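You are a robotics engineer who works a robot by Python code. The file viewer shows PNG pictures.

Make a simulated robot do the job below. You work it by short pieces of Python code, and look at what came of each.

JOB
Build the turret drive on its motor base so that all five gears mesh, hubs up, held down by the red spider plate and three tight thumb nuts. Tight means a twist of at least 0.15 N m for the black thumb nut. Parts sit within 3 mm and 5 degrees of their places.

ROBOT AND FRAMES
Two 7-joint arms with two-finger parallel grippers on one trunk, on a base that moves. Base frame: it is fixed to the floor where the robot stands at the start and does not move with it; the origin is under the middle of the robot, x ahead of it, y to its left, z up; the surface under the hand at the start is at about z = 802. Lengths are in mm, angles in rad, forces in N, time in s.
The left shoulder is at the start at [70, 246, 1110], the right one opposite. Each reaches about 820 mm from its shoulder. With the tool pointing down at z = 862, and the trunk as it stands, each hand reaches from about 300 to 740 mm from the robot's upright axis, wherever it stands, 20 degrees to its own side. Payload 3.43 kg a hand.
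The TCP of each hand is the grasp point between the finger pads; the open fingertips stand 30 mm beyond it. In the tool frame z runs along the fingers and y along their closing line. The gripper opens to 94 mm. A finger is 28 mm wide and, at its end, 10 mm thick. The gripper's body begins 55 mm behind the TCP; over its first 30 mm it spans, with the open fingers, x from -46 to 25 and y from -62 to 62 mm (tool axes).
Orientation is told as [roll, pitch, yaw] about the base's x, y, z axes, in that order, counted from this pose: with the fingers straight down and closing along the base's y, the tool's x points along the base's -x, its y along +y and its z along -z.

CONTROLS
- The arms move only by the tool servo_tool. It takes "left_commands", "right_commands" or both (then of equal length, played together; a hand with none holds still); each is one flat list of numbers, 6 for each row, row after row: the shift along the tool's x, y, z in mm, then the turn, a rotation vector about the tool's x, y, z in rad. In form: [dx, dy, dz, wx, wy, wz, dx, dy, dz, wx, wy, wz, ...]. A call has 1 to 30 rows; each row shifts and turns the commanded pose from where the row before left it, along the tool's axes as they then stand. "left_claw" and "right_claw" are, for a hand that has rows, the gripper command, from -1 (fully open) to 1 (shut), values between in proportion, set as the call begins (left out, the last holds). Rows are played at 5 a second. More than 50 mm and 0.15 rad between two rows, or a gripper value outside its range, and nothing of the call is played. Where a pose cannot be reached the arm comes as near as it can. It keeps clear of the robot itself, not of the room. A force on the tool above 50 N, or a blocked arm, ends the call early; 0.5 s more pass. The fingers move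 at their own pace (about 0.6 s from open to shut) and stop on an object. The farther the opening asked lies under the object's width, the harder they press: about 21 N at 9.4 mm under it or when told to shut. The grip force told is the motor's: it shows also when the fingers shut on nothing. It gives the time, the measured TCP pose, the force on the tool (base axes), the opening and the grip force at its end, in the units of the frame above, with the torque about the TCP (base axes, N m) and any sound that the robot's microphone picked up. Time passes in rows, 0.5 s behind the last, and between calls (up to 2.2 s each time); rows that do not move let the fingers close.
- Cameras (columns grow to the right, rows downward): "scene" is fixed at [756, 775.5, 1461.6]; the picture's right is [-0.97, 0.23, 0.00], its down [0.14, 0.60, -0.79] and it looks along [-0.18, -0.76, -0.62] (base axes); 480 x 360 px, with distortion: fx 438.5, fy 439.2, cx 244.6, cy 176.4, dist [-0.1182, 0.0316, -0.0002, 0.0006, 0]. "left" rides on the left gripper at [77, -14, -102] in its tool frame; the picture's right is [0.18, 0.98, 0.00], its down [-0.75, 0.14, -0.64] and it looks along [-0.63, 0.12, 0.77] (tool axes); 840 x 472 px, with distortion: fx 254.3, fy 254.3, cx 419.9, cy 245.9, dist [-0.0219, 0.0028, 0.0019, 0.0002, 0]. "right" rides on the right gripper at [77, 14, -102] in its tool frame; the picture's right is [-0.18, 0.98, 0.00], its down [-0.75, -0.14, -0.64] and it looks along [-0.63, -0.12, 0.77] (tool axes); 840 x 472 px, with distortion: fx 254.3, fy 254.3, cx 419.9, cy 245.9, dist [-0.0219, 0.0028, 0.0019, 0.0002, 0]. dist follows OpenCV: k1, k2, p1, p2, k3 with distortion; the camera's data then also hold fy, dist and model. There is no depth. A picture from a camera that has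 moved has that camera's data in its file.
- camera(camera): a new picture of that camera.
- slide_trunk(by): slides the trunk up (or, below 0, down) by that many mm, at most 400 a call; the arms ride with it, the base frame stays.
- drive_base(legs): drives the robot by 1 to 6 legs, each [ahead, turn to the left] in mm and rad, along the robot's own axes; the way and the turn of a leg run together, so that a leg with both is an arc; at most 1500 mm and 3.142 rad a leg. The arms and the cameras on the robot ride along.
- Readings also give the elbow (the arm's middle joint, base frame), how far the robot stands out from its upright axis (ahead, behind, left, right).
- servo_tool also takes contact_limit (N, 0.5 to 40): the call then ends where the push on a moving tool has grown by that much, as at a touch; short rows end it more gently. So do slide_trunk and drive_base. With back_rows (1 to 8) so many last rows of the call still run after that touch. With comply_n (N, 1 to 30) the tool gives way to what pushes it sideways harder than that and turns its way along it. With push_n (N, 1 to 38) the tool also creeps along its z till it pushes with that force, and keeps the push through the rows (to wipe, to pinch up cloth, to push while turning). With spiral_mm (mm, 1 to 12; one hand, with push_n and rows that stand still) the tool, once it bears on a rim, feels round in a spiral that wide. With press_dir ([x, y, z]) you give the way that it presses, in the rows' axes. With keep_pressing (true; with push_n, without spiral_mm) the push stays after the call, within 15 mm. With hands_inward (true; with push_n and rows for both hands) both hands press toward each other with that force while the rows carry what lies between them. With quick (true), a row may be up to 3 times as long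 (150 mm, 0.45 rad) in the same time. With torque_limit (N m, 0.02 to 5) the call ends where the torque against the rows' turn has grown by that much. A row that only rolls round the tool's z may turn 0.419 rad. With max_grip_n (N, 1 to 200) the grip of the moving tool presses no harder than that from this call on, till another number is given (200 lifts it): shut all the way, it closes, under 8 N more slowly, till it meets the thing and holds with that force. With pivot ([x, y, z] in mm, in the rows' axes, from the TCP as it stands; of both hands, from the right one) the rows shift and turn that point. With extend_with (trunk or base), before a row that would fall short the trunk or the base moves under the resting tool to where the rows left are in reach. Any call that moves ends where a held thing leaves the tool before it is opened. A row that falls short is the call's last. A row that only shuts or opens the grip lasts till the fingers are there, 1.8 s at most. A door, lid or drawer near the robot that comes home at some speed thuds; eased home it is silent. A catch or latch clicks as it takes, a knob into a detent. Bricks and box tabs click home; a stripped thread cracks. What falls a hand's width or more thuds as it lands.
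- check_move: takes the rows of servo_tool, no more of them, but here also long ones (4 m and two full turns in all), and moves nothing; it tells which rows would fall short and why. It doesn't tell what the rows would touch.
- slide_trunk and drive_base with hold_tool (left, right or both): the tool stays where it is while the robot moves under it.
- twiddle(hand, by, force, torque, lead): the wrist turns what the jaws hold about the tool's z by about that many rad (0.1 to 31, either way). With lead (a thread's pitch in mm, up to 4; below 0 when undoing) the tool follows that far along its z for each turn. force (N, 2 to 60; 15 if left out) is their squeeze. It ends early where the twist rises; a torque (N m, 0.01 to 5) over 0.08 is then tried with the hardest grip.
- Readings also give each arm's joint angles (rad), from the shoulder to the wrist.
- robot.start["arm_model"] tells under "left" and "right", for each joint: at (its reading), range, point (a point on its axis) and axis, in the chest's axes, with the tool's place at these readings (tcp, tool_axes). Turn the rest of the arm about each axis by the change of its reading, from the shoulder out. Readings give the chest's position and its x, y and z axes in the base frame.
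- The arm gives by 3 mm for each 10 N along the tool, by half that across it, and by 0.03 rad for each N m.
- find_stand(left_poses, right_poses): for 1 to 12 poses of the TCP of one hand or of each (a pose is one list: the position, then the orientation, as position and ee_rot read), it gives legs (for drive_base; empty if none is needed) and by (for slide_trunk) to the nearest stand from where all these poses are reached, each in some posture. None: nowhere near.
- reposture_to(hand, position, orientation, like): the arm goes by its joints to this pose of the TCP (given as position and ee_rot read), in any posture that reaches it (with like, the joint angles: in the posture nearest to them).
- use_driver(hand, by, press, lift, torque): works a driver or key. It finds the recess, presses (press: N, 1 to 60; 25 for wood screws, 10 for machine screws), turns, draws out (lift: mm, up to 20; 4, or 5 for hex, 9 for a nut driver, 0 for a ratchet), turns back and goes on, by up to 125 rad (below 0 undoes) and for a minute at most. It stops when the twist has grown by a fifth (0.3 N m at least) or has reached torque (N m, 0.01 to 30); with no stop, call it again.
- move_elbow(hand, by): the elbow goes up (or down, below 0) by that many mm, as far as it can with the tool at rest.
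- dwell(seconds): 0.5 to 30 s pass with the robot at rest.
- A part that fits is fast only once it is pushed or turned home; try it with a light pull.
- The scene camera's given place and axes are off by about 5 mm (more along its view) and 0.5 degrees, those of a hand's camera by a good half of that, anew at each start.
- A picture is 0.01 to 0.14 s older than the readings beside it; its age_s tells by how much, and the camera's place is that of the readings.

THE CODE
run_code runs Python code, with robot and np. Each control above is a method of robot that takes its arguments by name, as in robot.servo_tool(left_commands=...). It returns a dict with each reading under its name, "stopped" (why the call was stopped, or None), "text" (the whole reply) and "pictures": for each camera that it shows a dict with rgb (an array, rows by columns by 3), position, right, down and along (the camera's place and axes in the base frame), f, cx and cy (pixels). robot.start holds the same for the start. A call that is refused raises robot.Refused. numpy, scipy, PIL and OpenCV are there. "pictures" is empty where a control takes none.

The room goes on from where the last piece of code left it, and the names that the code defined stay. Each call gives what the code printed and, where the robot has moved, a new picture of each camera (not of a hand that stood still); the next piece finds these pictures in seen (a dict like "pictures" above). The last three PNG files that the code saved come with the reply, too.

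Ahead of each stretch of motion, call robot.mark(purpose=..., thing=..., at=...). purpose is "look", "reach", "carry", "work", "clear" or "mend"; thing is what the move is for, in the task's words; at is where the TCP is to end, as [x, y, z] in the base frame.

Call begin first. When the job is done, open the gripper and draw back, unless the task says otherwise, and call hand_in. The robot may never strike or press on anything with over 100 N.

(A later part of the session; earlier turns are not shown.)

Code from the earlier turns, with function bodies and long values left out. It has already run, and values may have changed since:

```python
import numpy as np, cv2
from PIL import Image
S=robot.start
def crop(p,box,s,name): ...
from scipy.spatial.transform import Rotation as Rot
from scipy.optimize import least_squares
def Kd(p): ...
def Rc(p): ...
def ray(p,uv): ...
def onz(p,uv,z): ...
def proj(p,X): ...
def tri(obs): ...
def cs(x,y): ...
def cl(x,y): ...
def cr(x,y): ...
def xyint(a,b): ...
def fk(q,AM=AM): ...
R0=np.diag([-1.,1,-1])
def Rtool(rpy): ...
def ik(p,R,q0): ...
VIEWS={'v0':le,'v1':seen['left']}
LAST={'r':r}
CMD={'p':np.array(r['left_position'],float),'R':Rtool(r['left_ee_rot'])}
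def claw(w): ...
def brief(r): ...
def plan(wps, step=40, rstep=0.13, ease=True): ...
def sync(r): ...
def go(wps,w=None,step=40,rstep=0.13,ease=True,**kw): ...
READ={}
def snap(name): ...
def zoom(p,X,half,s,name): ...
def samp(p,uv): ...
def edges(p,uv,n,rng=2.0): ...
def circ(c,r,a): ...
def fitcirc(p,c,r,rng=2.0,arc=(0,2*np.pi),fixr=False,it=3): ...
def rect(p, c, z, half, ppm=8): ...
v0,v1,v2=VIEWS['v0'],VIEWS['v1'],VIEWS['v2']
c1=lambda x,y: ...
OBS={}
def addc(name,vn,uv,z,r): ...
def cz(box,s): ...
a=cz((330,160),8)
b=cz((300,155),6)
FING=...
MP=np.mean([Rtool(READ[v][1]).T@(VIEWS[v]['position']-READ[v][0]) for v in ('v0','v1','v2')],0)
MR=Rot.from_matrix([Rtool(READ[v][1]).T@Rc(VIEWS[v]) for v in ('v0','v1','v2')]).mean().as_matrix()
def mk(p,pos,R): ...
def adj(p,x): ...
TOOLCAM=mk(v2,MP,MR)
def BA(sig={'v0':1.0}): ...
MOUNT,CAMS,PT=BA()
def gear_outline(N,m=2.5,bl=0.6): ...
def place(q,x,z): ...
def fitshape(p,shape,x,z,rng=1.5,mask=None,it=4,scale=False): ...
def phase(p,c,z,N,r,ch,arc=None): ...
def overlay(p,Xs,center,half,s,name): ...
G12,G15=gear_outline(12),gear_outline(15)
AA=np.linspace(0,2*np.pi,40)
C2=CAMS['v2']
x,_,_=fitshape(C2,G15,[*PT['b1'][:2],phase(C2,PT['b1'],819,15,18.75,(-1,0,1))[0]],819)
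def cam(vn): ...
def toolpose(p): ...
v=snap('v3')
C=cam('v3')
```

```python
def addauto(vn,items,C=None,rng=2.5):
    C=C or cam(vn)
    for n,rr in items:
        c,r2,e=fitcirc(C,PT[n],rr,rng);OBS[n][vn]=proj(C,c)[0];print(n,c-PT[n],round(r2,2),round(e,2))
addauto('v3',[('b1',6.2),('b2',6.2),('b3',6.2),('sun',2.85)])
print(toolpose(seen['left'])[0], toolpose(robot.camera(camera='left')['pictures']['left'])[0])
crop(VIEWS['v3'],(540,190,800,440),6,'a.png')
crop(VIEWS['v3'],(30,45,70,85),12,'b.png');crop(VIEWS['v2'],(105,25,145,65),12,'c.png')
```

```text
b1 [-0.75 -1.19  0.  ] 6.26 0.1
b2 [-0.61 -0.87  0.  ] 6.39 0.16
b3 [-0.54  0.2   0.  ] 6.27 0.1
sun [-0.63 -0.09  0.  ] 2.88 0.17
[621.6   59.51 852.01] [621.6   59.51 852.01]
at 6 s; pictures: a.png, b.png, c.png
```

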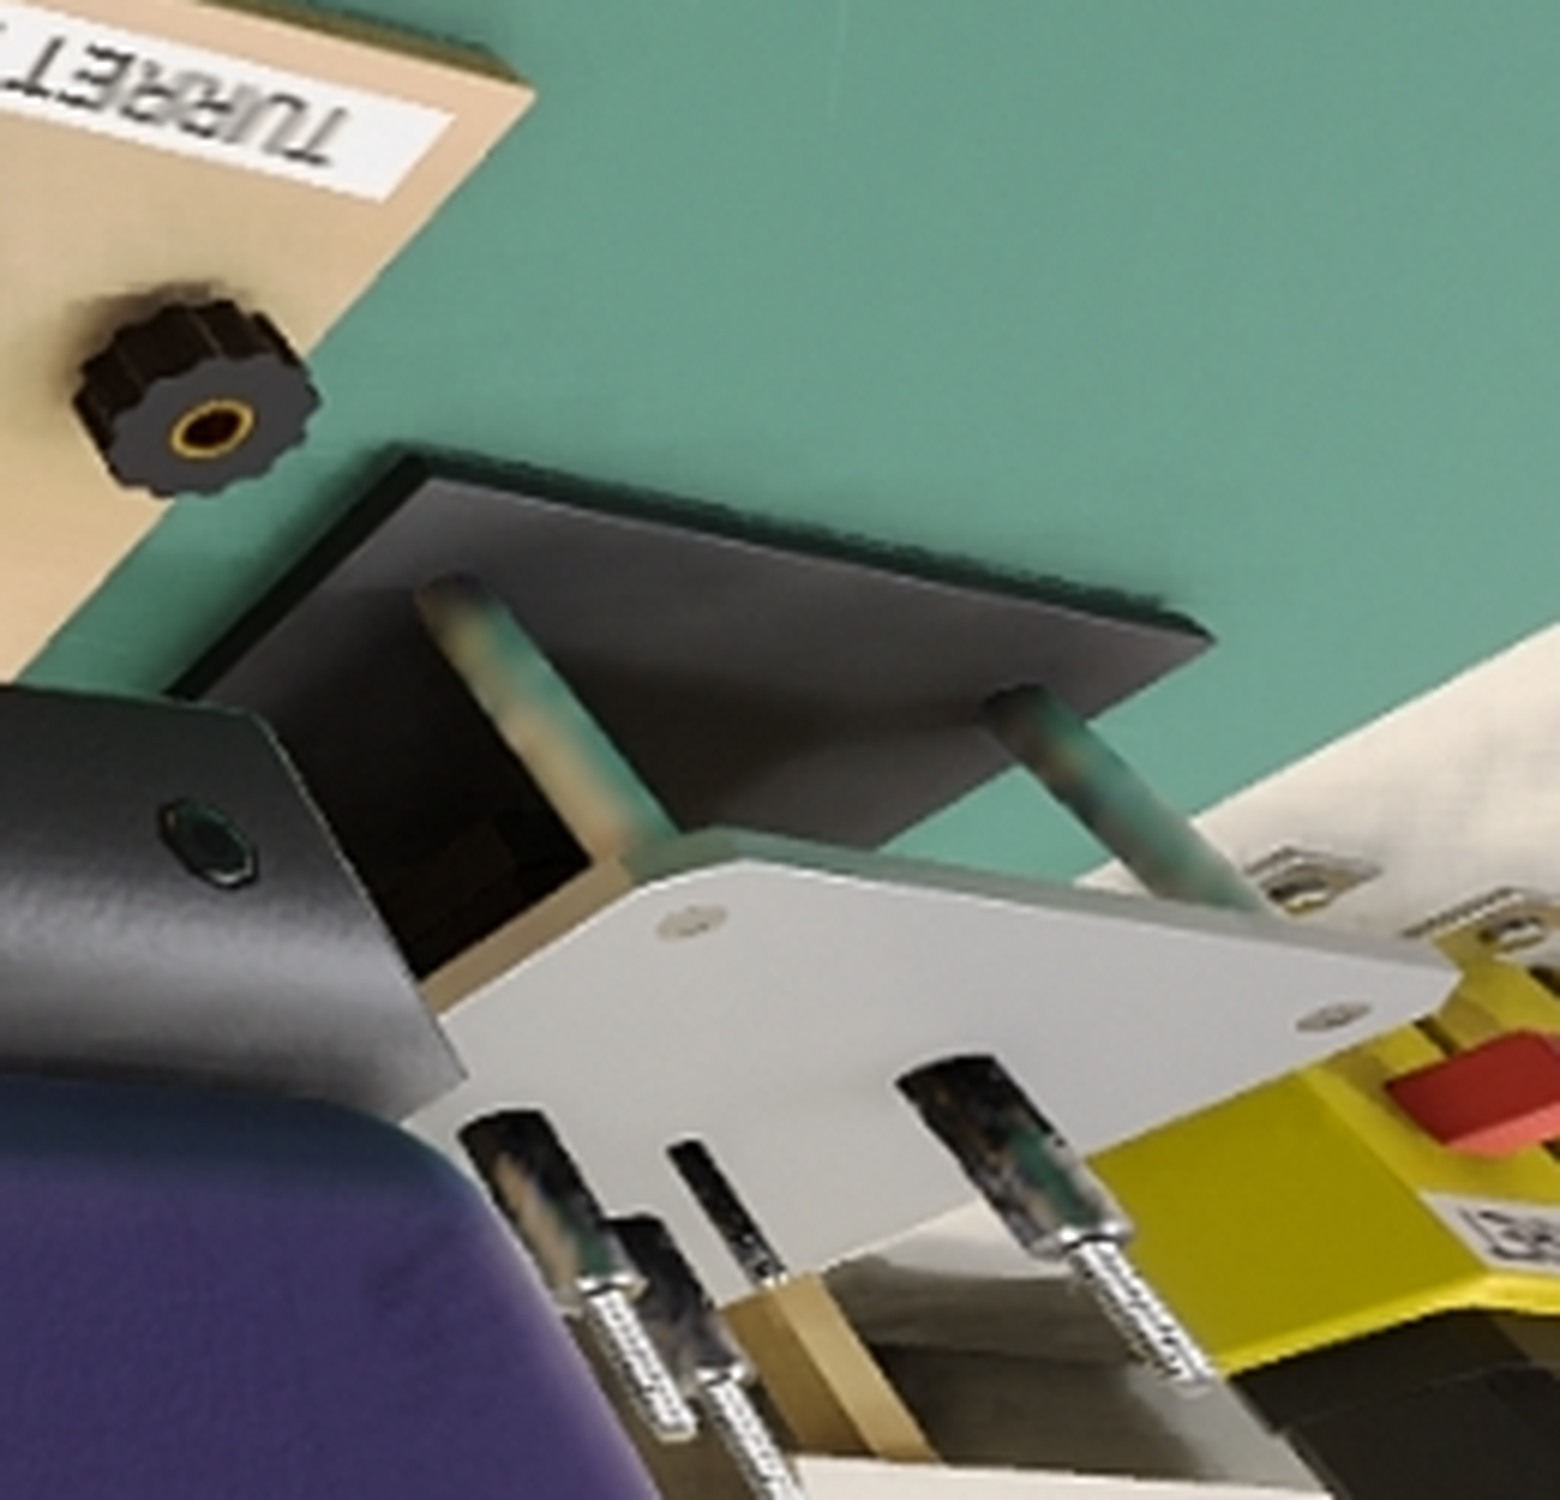

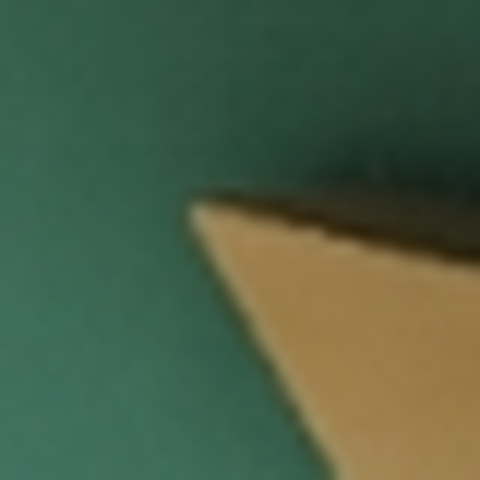

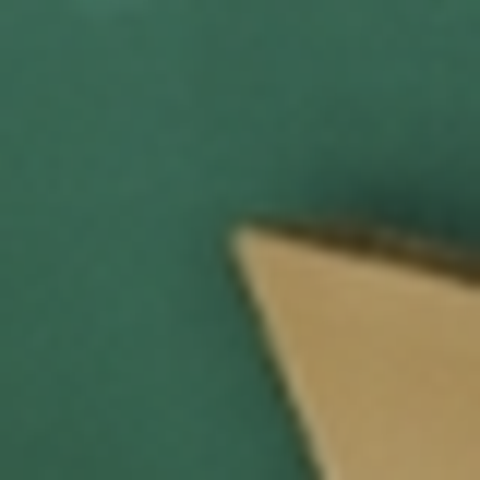

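```python
a=cz((540,190),6)
for n,xy in dict(board2=(538,94),nut1=(211,429),scr1=(692,922),scr2=(1334,1017),shaft_top=(770,1281),pinA_top=(678,1436),pinB_top=(1197,1383)).items(): OBS[n]['v3']=a(*xy)
OBS['board1']['v3']=cz((30,45),12)(186,202);OBS['board1']['v2']=cz((105,25),12)(230,226)
OBS['foot1']={'v3':a(432,477),'v2':cz((520,150),6)(412,484)};OBS['foot2']={'v3':a(1217,641),'v2':cz((520,150),6)(1126,659),'v0':cz((300,155),6)(740,408)}
RAW={}
def blend(vn,usecmd=True):
    p=RAW.setdefault(vn,VIEWS[vn]);ps,Rs=[READ[vn][0]],[Rtool(READ[vn][1])];w=[1.5]
    a_,b_=toolpose(p);ps.append(a_);Rs.append(b_);w.append(1)
    if usecmd and len(READ[vn])>2: ps.append(READ[vn][2]);Rs.append(READ[vn][3]);w.append(2)
    P_=np.average(ps,0,w);R_=Rot.from_matrix(Rs).mean(w).as_matrix()
    VIEWS[vn]=mk(p,P_+R_@MP,R_@MR)
READ['v2']=READ['v2'][:2]
for vn in ('v0','v1','v2','v3'): blend(vn)
MOUNT,CAMS,PT=BA({'v0':1,'v1':.6,'v2':.5,'v3':.5})
for k,v in PT.items(): print(k,v)
def truetool(C):
    T=adj(TOOLCAM,MOUNT);R=Rc(C)@Rc(T).T;return C['position']-R@T['position'],R
def rpy(R): return Rot.from_matrix(R@R0).as_euler('xyz')
for vn in ('v2','v3'):
    p_,R_=truetool(CAMS[vn]);print(vn,p_,rpy(R_)*1000,'sun in tool',R_.T@(PT['sun']-p_))
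```

```text
mount [-0.75 -2.09 -2.74 -7.77  2.11  0.64 13.91  0.91] sd [0.3  0.43 1.43 2.09 1.72 1.7  0.26 0.39] rms 0.5123198118440914
ri [ 3.78  0.06  0.78 -1.04  0.1  -4.06]
sc [-4.62 -1.93  5.01  1.27  1.7   1.16]
v0 [ 0.23  0.34 -0.56 -0.33 -0.21  0.62]
v1 [ 0.36  0.22  0.19 -0.27  0.45  0.1 ]
v2 [-0.06 -0.17 -0.1  -0.01 -0.4  -0.44]
v3 [-0.05 -0.18 -0.02  0.39  0.33  0.04]
b1 [614.96 -81.67 830.15]
b2 [619.58 -20.73 830.18]
sun [623.83  59.73 829.95]
b3 [643.67 123.73 830.15]
nut1 [648.3  178.87 820.99]
nut2 [ 826.46 -110.91  820.98]
nut3 [832.76   1.74 820.98]
pinA_top [738.78 264.08 898.3 ]
pinB_top [712.74 316.13 898.24]
pinC_top [771.12 313.08 898.27]
shaft_top [740.8  297.31 878.53]
scr1 [682.37 245.95 860.41]
scr2 [689.6  355.94 860.41]
scr3 [792.44 239.01 860.42]
board1 [ 583.77 -129.24  807.55]
board2 [604.7  199.45 807.55]
board3 [ 842.65 -145.98  807.54]
board4 [863.08 183.36 807.55]
sp1 [739.08  99.1  816.45]
sp2 [766.5  150.64 816.45]
sp3 [797.4  101.15 816.45]
foot1 [660.08 226.09 809.37]
foot2 [671.39 377.   807.65]
v2 [628.66  59.9  896.47] [ 0.61 -0.5  -1.26] sun in tool [ 4.87 -0.21 66.51]
v3 [623.1   59.73 851.31] [ 1.5   0.32 -0.65] sun in tool [-0.73 -0.03 21.36]
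at 6 s; pictures: none, as the robot has not moved
```

```python
def grip(w=0,**kw):
    r=robot.servo_tool(left_commands=[0]*6,left_claw=claw(w),**kw);LAST['r']=r;brief(r);return r
grip(0);snap('g_sun')
robot.mark(purpose="carry",thing="yellow sun gear",at=[740.5,297.3,904])
r=go([([626,66,900],0.0),([660,150,950],0.0),([715,240,960],0.0),([746,297.3,956],0.0)],step=42)
snap('v4');blend('v4');C=cam('v4')
crop(VIEWS['v4'],(320,90,540,290),7,'a.png');zoom(C,PT['shaft_top'],30,16,'b.png')
```

```text
t 6.8 pos [624.3, 59.2, 852.4] rot [0.001, -0.001, -0.002] F [1.3, -1.1, 3.4] T [-0.04, 0.01, 0.02] w 15.0 g 21.0 q [2.608, 0.206, -0.583, 2.203, 0.463, -0.469, -0.047] stopped: None
   > left joints allow a turn about the tool's z of: [4.014, -3.491]
t 9.3 pos [747.6, 297.8, 956.3] rot [0.003, -0.001, -0.002] F [0.1, -0.4, -0.2] T [-0.01, -0.03, -0.02] w 14.6 g 21.1 q [2.73, 0.564, -1.101, 1.518, 0.469, -1.119, -0.215] stopped: None
   > left joints allow a turn about the tool's z of: [2.967, -3.491]
b.png box (391, 135, 451, 195) scale 16
at 9 s; pictures: scene, left, a.png, b.png
```

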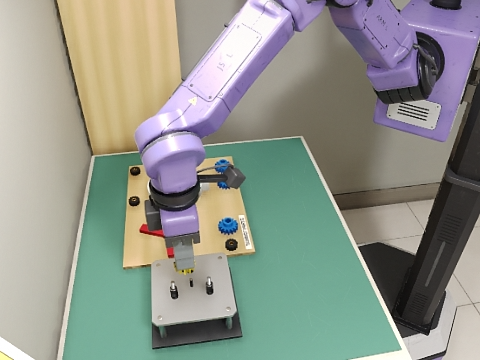

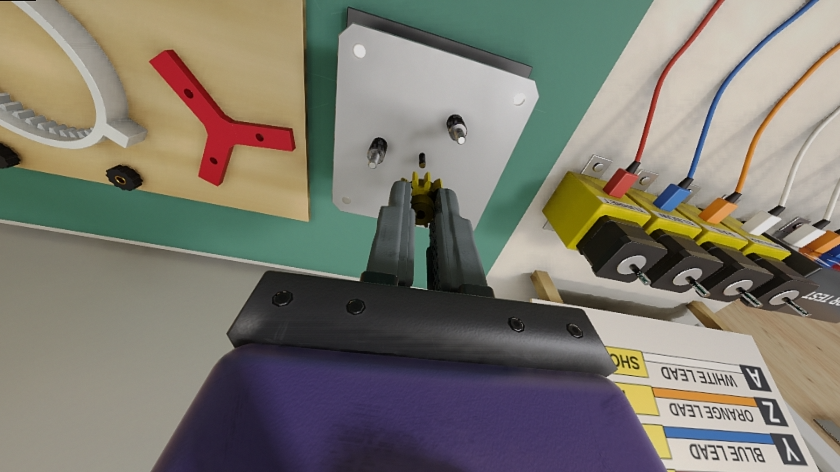

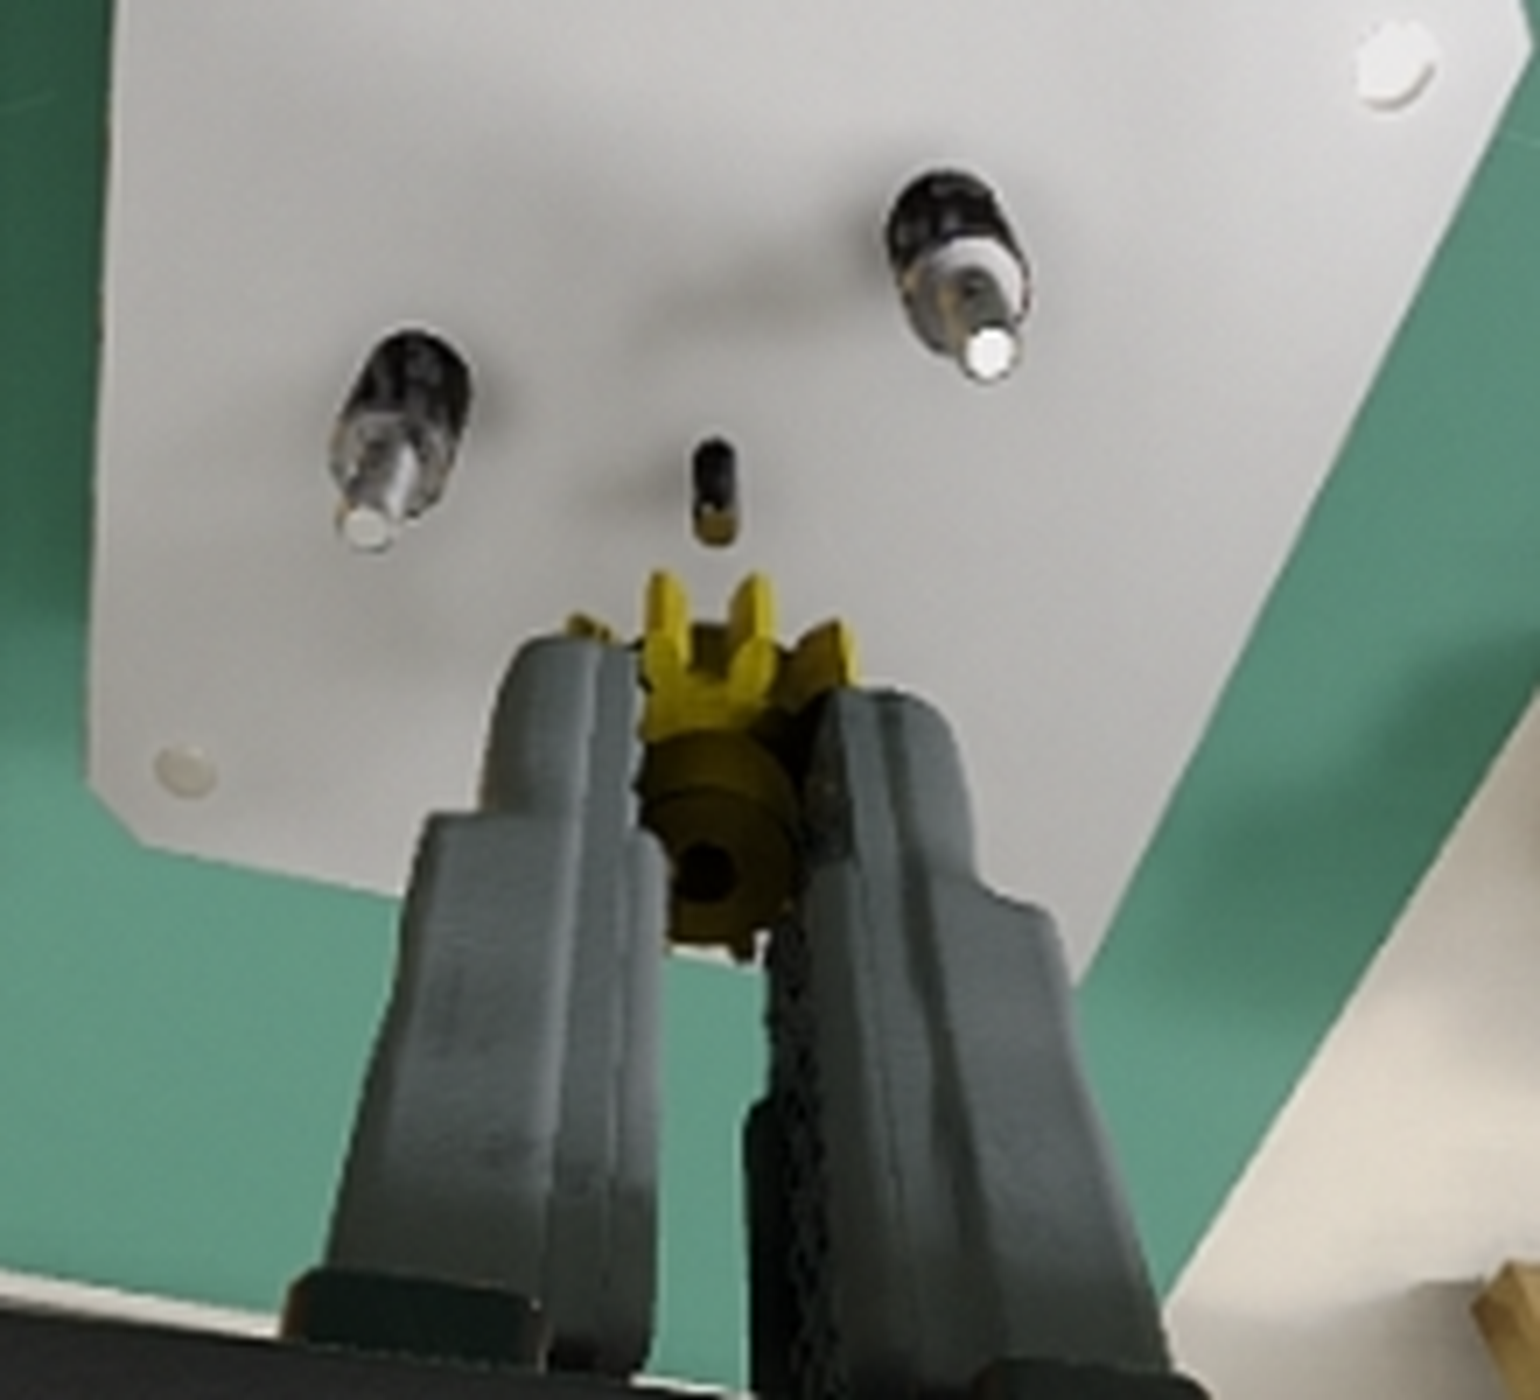

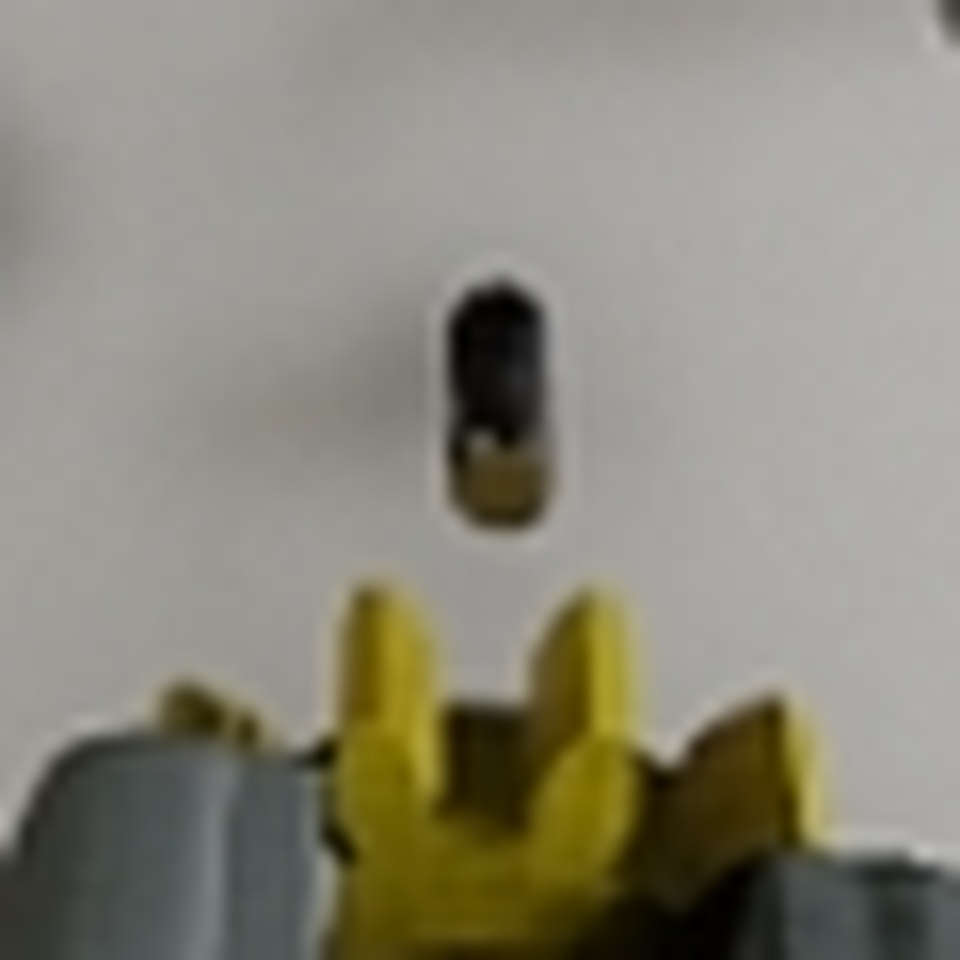

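```python
a=cz((320,90),7);C=cam('v4')
for n,xy in dict(scr2=(1396,65),scr3=(186,770),pinA_top=(366,526),pinB_top=(989,352)).items(): OBS[n]['v4']=a(*xy)
OBS['shaft_top']['v4']=cz((391,135),16)(501,480)
addauto('v4',[('sp1',3.5),('sp2',3.5),('sp3',3.5),('scr1',4)])
OBS['foot1'].pop('v3');OBS.pop('foot1')
SIG={'v0':1,'v1':.6,'v2':.5,'v3':.5,'v4':.5}
MOUNT,CAMS,PT=BA(SIG)
for k,v in PT.items(): print(k,v)
C=CAMS['v4'];p_,R_=truetool(C);print('tool',p_,rpy(R_)*1000,'cmd',CMD['p'])
for n,rr in (('pinA_top',6),('pinB_top',6),('shaft_top',2.5)):
    d=C['position']-PT[n];a0=np.arctan2(d[1],d[0])
    for z in (859,860): print(n,fitcirc(C,[*PT[n][:2],z],rr,1.5,arc=(a0-1.5,a0+1.5)))
TC=adj(TOOLCAM,MOUNT)
# hand frame: x,y as base at yaw 0, z up, origin TCP
def handcam(vn):
    T=adj(TOOLCAM,MOUNT);return mk(VIEWS[vn],R0@T['position'],R0@Rc(T))
for vn in ('v3','g_sun','v4'):
    H=handcam(vn);print(vn,fitcirc(H,[0.7,0,-21.4],2.85,2))
    print(fitshape(H,G12,[0.7,0,0.21 if vn=='v3' else 0.0],-31.4,mask=lambda X,uv:(X[:,0]<0)&(X[:,1]>-6)&(X[:,1]<3)))
def bright(p,g=0.55): q=dict(p);q['rgb']=(255*(p['rgb']/255.)**g).astype('u1');return q
c=fitcirc(H,[0.7,0,-21.4],2.85,2)[0]
overlay(bright(H),[place(G12[0],[*c[:2],0],-31.4),circ(c,8,AA),place(G12[0],[*c[:2],0],-43.4),circ(c,2.85,AA)],[0,0,-31],36,14,'a.png')
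```

```text
sp1 [-0.37 -0.43  0.  ] 3.49 0.09
sp2 [-0.18 -0.22  0.  ] 3.38 0.11
sp3 [-0.12 -0.33  0.  ] 3.38 0.07
scr1 [-0.13  1.2   0.  ] 3.52 0.2
mount [-0.79 -2.02 -2.68 -7.39  2.54 -0.21 13.88  0.91] sd [0.28 0.41 1.41 1.85 1.46 1.35 0.26 0.39] rms 0.5212776523216507
ri [ 3.75  0.36  0.6  -0.93  0.31 -5.13]
sc [-3.53 -1.26  4.93  1.84  0.61  1.45]
v0 [ 0.63  0.24 -0.86 -0.27 -0.31  0.62]
v1 [ 0.44  0.41  0.21 -0.44  0.51  0.26]
v2 [ 0.06 -0.16 -0.16  0.16 -0.37 -0.55]
v3 [ 0.05 -0.25 -0.05  0.37  0.32 -0.01]
v4 [-0.3  -0.04  0.13 -0.04  0.1  -0.08]
b1 [615.14 -81.74 829.98]
b2 [619.71 -20.71 830.01]
sun [623.86  59.85 829.78]
b3 [643.65 123.92 829.98]
nut1 [648.18 179.05 820.84]
nut2 [ 826.78 -110.77  820.84]
nut3 [832.97   1.9  820.84]
pinA_top [738.54 264.13 898.21]
pinB_top [712.73 316.51 898.14]
pinC_top [770.86 313.35 898.17]
shaft_top [740.68 297.66 878.37]
scr1 [682.47 246.64 860.05]
scr2 [689.33 356.34 860.13]
scr3 [791.91 239.2  860.1 ]
board1 [ 583.94 -129.35  807.45]
board2 [604.52 199.56 807.45]
board3 [ 842.96 -145.88  807.44]
board4 [863.06 183.6  807.45]
sp1 [738.85  98.9  816.97]
sp2 [766.32 150.5  816.95]
sp3 [797.24 101.08 816.95]
foot2 [671.15 377.46 807.35]
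tool [746.87 297.3  955.96] [ 1.76 -0.13 -0.78] cmd [746.  297.3 956. ]
pinA_top (array([738.93, 263.92, 859.  ]), np.float64(5.80911624581113), 0.11094465205910693)
pinA_top (array([738.58, 264.01, 860.  ]), np.float64(5.788799139357906), 0.10638323469653302)
pinB_top (array([712.98, 316.68, 859.  ]), np.float64(5.9607280230043465), 0.10536099552400663)
pinB_top (array([712.75, 316.49, 860.  ]), np.float64(5.930143665254256), 0.09709413474913013)
shaft_top (array([741.21, 297.66, 859.  ]), np.float64(2.3776524260661627), 0.05760869152682323)
shaft_top (array([740.84, 297.59, 860.  ]), np.float64(2.366403634242043), 0.05923096606415012)
v3 (array([  0.77,   0.03, -21.4 ]), np.float64(2.854514682075671), 0.1679680272186098)
(array([0.84, 0.58, 0.25, 1.  ]), 0.1108991179940419, 7.57415107147597)
g_sun (array([  0.74,  -0.35, -21.4 ]), np.float64(2.8988556794218465), 0.2915259897448271)
(array([-1.18,  4.08,  0.27,  1.  ]), 0.17587517753079837, 4.074714055472057)
v4 (array([  0.62,  -0.07, -21.4 ]), np.float64(2.941413106344287), 0.23526711835591968)
(array([-4.81,  8.56,  0.6 ,  1.  ]), 0.177281798860568, 3.910952222492326)
a.png (384, 169, 456, 241) 14
at 9 s; pictures: a.png
```

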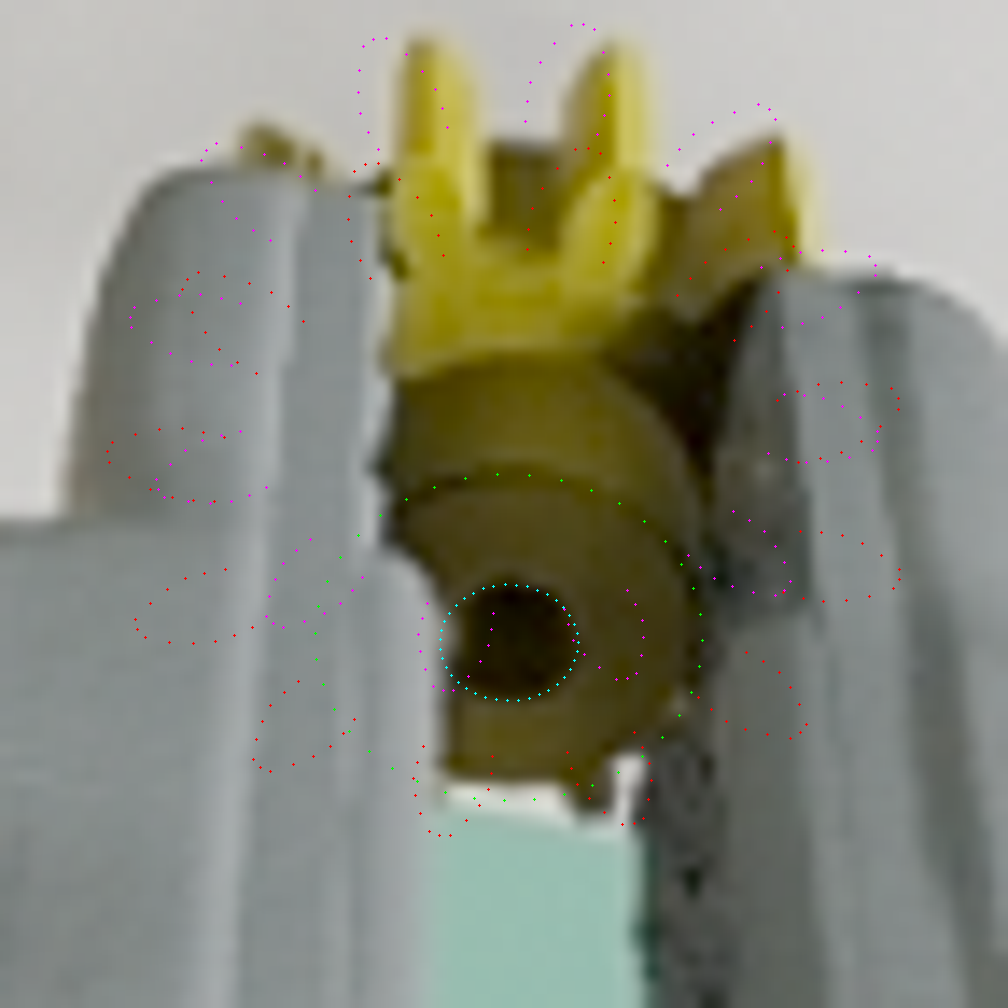

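```python
def segs(lines,d=2.0):
    q=[];t=[]
    for a_,b_ in lines:
        a_,b_=np.array(a_,float),np.array(b_,float);L=np.linalg.norm(b_-a_);n=max(2,int(L/d))
        q.append(a_+np.outer((np.arange(n)+.5)/n,b_-a_));t.append(np.tile((b_-a_)/L,(n,1)))
    return np.vstack(q),np.vstack(t)
def handmask(w,extra=None):
    T=adj(TOOLCAM,MOUNT);m=np.ones((472,840),'u1')
    for s_ in (-1,1):
        X=[[x,s_*(w/2+y),z] for x in(-16,16) for z,ys in((31,(-1,12)),(12,(-1,17)),(-45,(-2,22))) for y in ys]
        cv2.fillConvexPoly(m,cv2.convexHull(proj(T,X).astype('i4')),0)
    cv2.fillConvexPoly(m,np.array([[262,266],[590,303],[680,471],[140,471]]),0)
    if extra is not None: cv2.fillConvexPoly(m,cv2.convexHull(proj(T,extra).astype('i4')),0)
    m[:4]=0;m[-4:]=0;m[:,:4]=0;m[:,-4:]=0
    return lambda X,uv:m[np.clip(uv[:,1].round().astype(int),0,471),np.clip(uv[:,0].round().astype(int),0,839)]
def cyl(r,z0,z1): return np.vstack([circ([0,0,z],r,AA) for z in (z0,z1)])
h=65;PL=segs([((-h,-55),(-h,55)),((h,-55),(h,55)),((-55,-h),(55,-h)),((-55,h),(55,h))])
C=CAMS['v4']
xp,e,g=fitshape(C,PL,[740.7,297.7,-0.065],860,2.0,mask=handmask(15),scale=True);print(xp,e,xp[2])
overlay(C,[place(PL[0]*xp[3],xp,860)],[735,297,860],125,5,'a.png')
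ZP=860.0
def track(vn,w,extra=None,occ=None,C=None,rng=3):
    C0=C or cam(vn);q,t=PL;X=place(q*xp[3],xp,ZP);X2=place(q*xp[3]+.05*t,xp,ZP);x=np.zeros(6);mask=handmask(w,extra)
    for k in range(4):
        C=adj(C0,x);uv=proj(C,X);tg=proj(C,X2)-uv;n=np.c_[tg[:,1],-tg[:,0]];n/=np.linalg.norm(n,axis=1)[:,None]
        e,g=edges(C,uv,n,rng if k<2 else 1);g=g*mask(X,uv)
        if occ is not None: g=g*occ(X,uv)
        wt=np.clip(g/np.percentile(g[g>0],40),0,1)
        s=least_squares(lambda y:np.r_[wt*((proj(adj(C0,y),X)-e)*n).sum(1)/0.5,y[:3]/1.0,y[3:]/2],x,loss='soft_l1');x=s.x
    C=adj(C0,x);CAMS[vn]=C;p_,R_=truetool(C)
    print(vn,'tool',p_,'mrad',rpy(R_)*1000,'minus cmd',p_-CMD['p'],'n',int((wt>.5).sum()),'res px',round(float(np.median(np.abs(s.fun[:-6][wt>.5])))*.5,2));return C,p_,R_
track('v4',15,cyl(19,20,45))
r=go([([739.4,297.7,938],0.0),([739.4,297.7,925],0.0)],step=16)
snap('v5');blend('v5');C,p_,R_=track('v5',15,cyl(19,20,45))
overlay(C,[place(PL[0]*xp[3],xp,860),np.vstack([circ(PT[n],2.5,AA) for n in('pinA_top','pinB_top','shaft_top')])],[725,297,860],135,5,'b.png')
```

```text
[740.73 297.71  -0.06   1.04] 0.08637064315924609 -0.06310109923611282
a.png (297, 23, 547, 273) 5
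v4 tool [746.83 297.33 955.99] mrad [ 1.45 -0.44 -1.  ] minus cmd [ 0.83  0.03 -0.01] n 162 res px 0.1
t 10.8 pos [740.8, 298.8, 924.8] rot [0.003, -0.001, -0.002] F [0.5, -0.6, -0.2] T [0.04, 0.01, -0.02] w 14.6 g 21.2 q [2.709, 0.599, -1.087, 1.56, 0.449, -1.021, -0.26] stopped: None
   > left joints allow a turn about the tool's z of: [2.967, -3.491]
v5 tool [739.11 297.91 924.83] mrad [ 1.25 -0.72 -1.35] minus cmd [-0.29  0.21 -0.17] n 165 res px 0.1
b.png (287, 26, 557, 296) 5
at 11 s; pictures: scene, left, a.png, b.png
```

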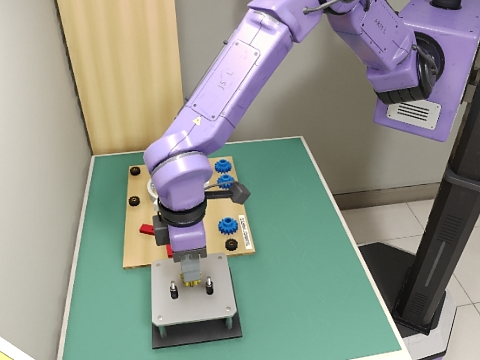

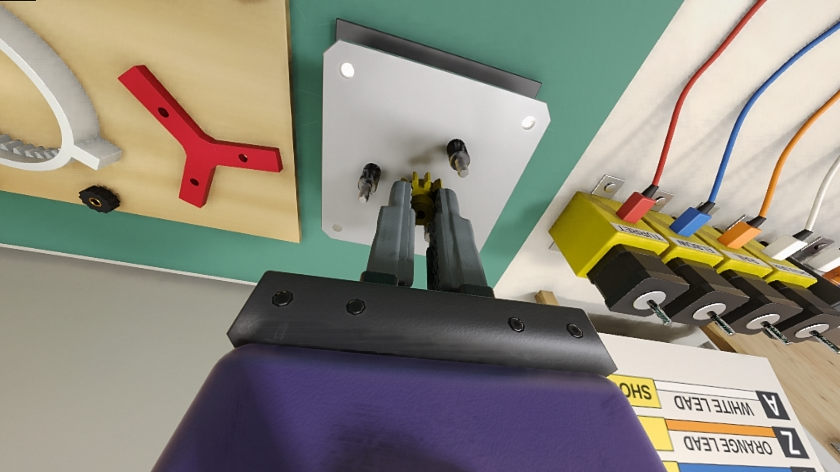

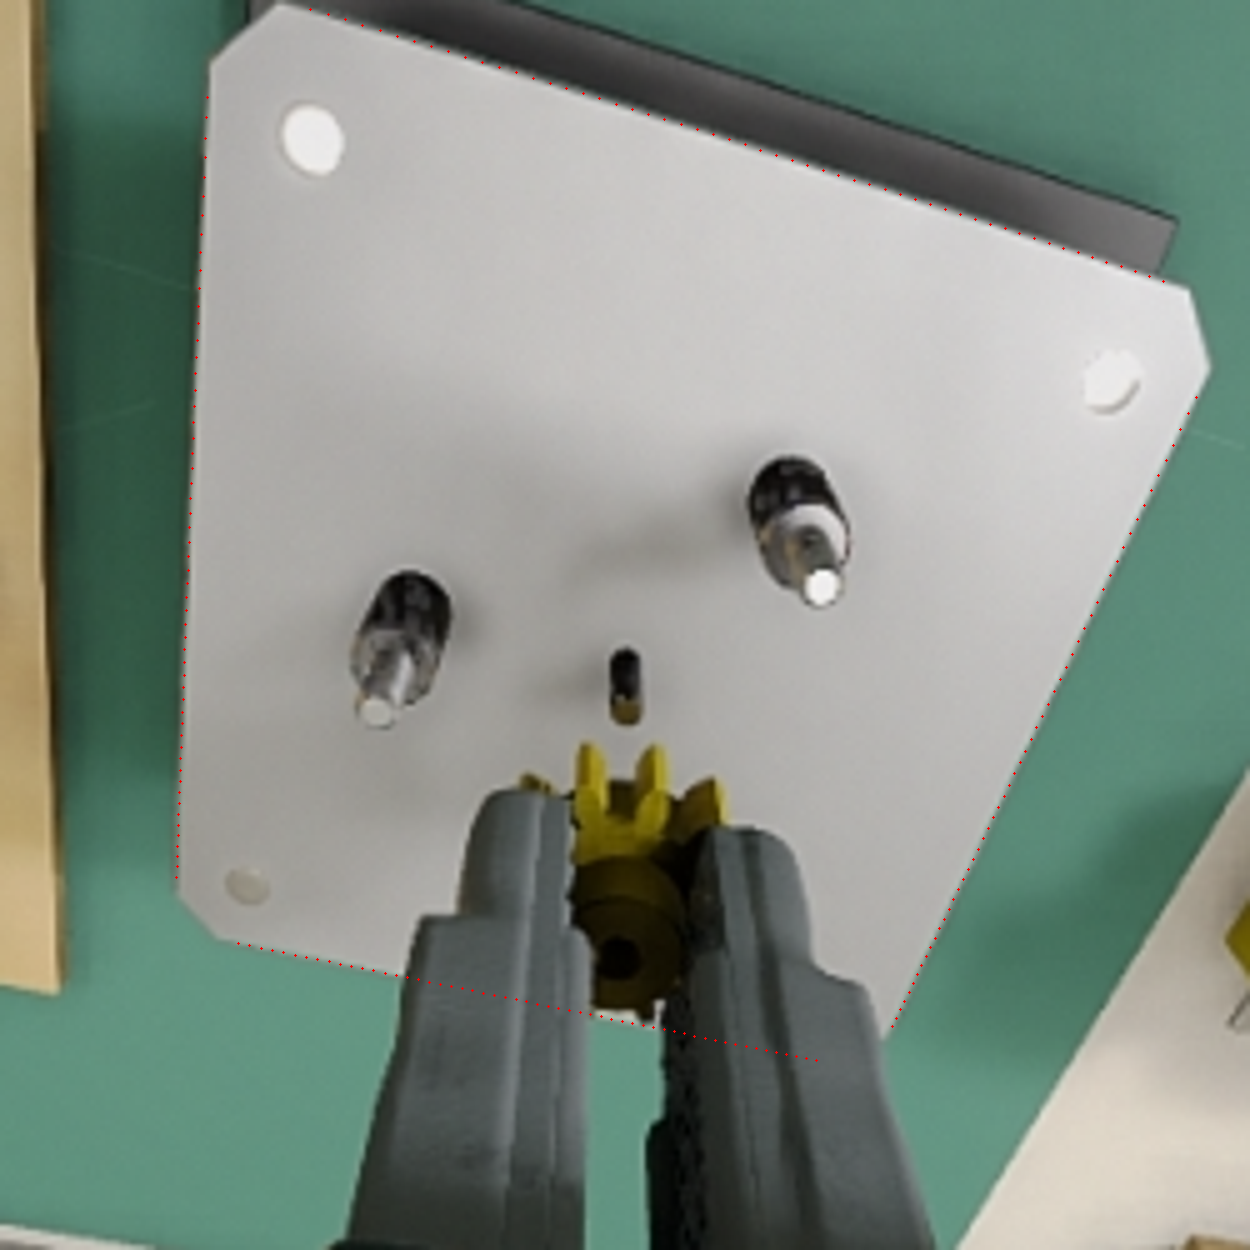

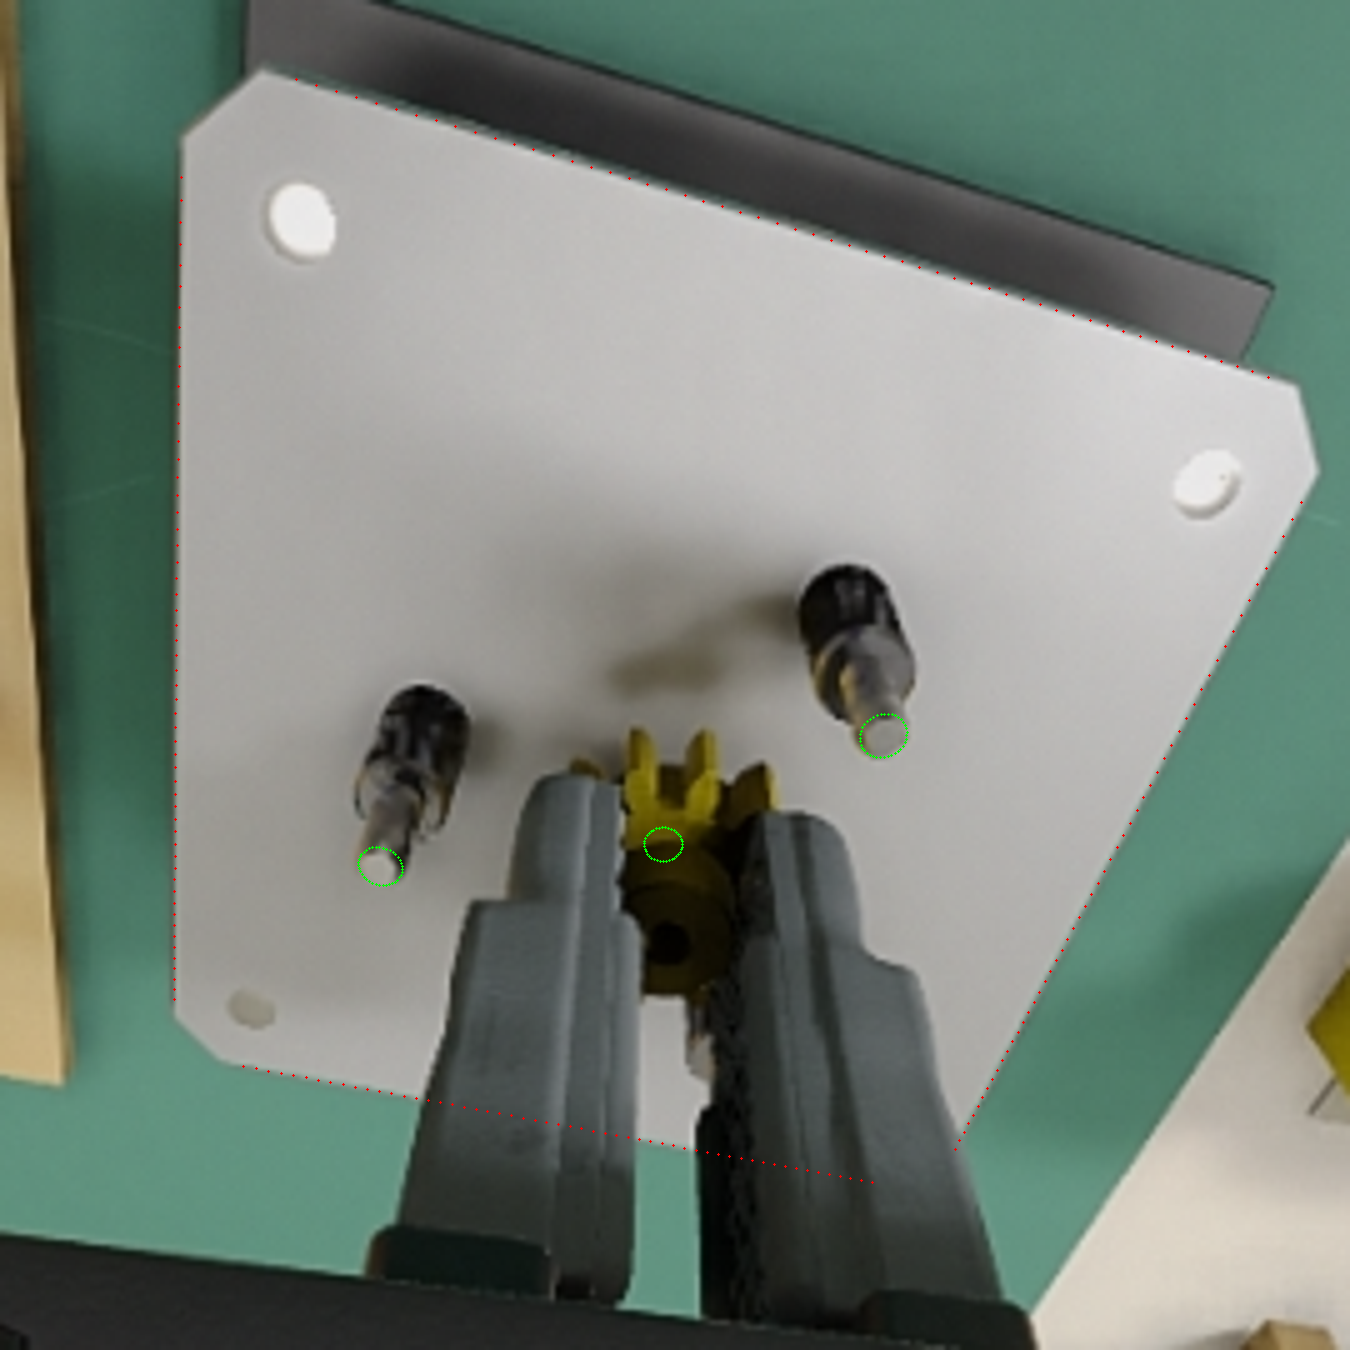

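```python
snap('v5b');blend('v5b');C,p_,R_=track('v5b',15,cyl(19,20,45))
CEN=np.array([740.72,297.72])
d=CEN-(p_+R_@R0@np.array([0.65,0,-43.4]))[:2];print(d)
t=CMD['p'][:2]+d
r=go([([*t,923.5],0.0),([*t,914],0.0)],step=1.6,ease=False,contact_limit=4)
snap('v6');blend('v6');C,p_,R_=track('v6',15,cyl(19,20,45))
H=handcam('v6');print(fitcirc(H,[0.7,0,-21.4],2.85,2))
```

```text
v5b tool [739.1  297.91 924.83] mrad [ 1.24 -0.74 -1.36] minus cmd [-0.3   0.21 -0.17] n 165 res px 0.1
[ 0.94 -0.24]
t 12.8 pos [741.6, 298.3, 915.2] rot [0.001, 0.001, -0.002] F [-0.2, 0.0, 0.1] T [0.02, 0.03, -0.03] w 14.6 g 21.1 q [2.693, 0.62, -1.075, 1.557, 0.443, -1.0, -0.265] stopped: None
   > left joints allow a turn about the tool's z of: [2.967, -3.491]
v6 tool [740.16 297.7  914.64] mrad [ 0.69  0.5  -1.28] minus cmd [-0.18  0.24  0.64] n 161 res px 0.1
(array([  0.65,  -0.11, -21.4 ]), np.float64(2.942871306362583), 0.23119363124147532)
at 13 s; pictures: scene, left
```

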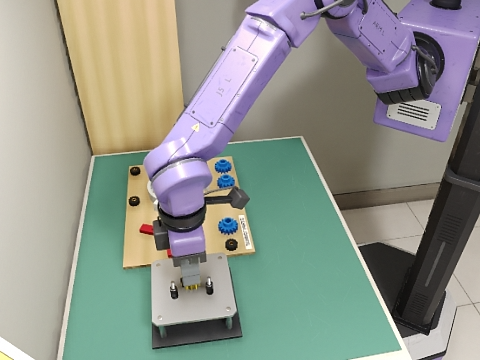

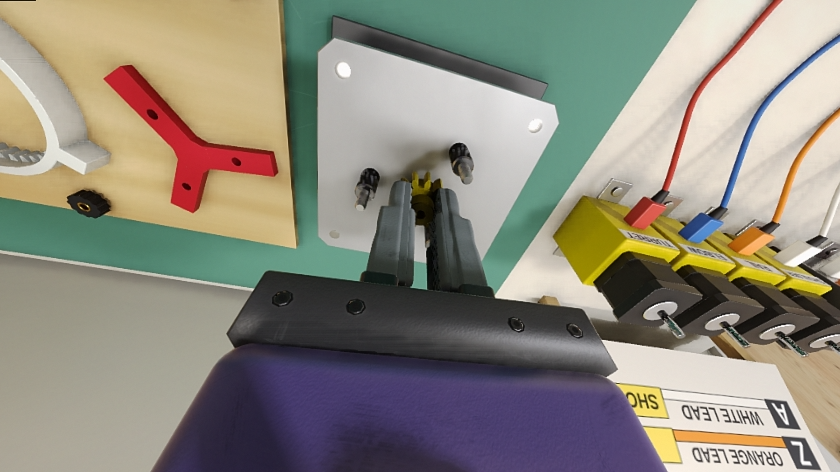

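```python
r=go([([*t,901.5],0.0)],step=1.8,ease=False,contact_limit=4)
snap('v7');blend('v7',False);C,p_,R_=track('v7',15,cyl(19,20,45))
H=handcam('v7');print(fitcirc(H,[0.7,0,-21.4],2.85,2))
zoom(bright(C),[*CEN,872],70,8,'a.png')
```

```text
t 15.0 pos [740.1, 297.1, 905.0] rot [0.001, -0.001, -0.002] F [-1.0, 0.0, 0.1] T [-0.01, 0.04, -0.01] w 14.6 g 21.1 q [2.679, 0.637, -1.065, 1.555, 0.436, -0.974, -0.274] stopped: stopped in row 7 (left hand): the force on the tool changed by as much as was asked; the commanded pose now lies on the row's line, as far along as the tool got
   > left joints allow a turn about the tool's z of: [2.967, -3.665]
   > stopped in row 7 (left hand): the force on the tool changed by as much as was asked; the commanded pose now lies on the row's line, as far along as the tool got
v7 tool [740.11 297.67 904.09] mrad [ 1.64 -0.59 -1.04] minus cmd [ 0.01  0.57 -0.91] n 160 res px 0.1
(array([  0.62,  -0.2 , -21.4 ]), np.float64(2.970089488342086), 0.2759198743857286)
a.png box (350, 135, 490, 275) scale 8
at 15 s; pictures: scene, left, a.png
```

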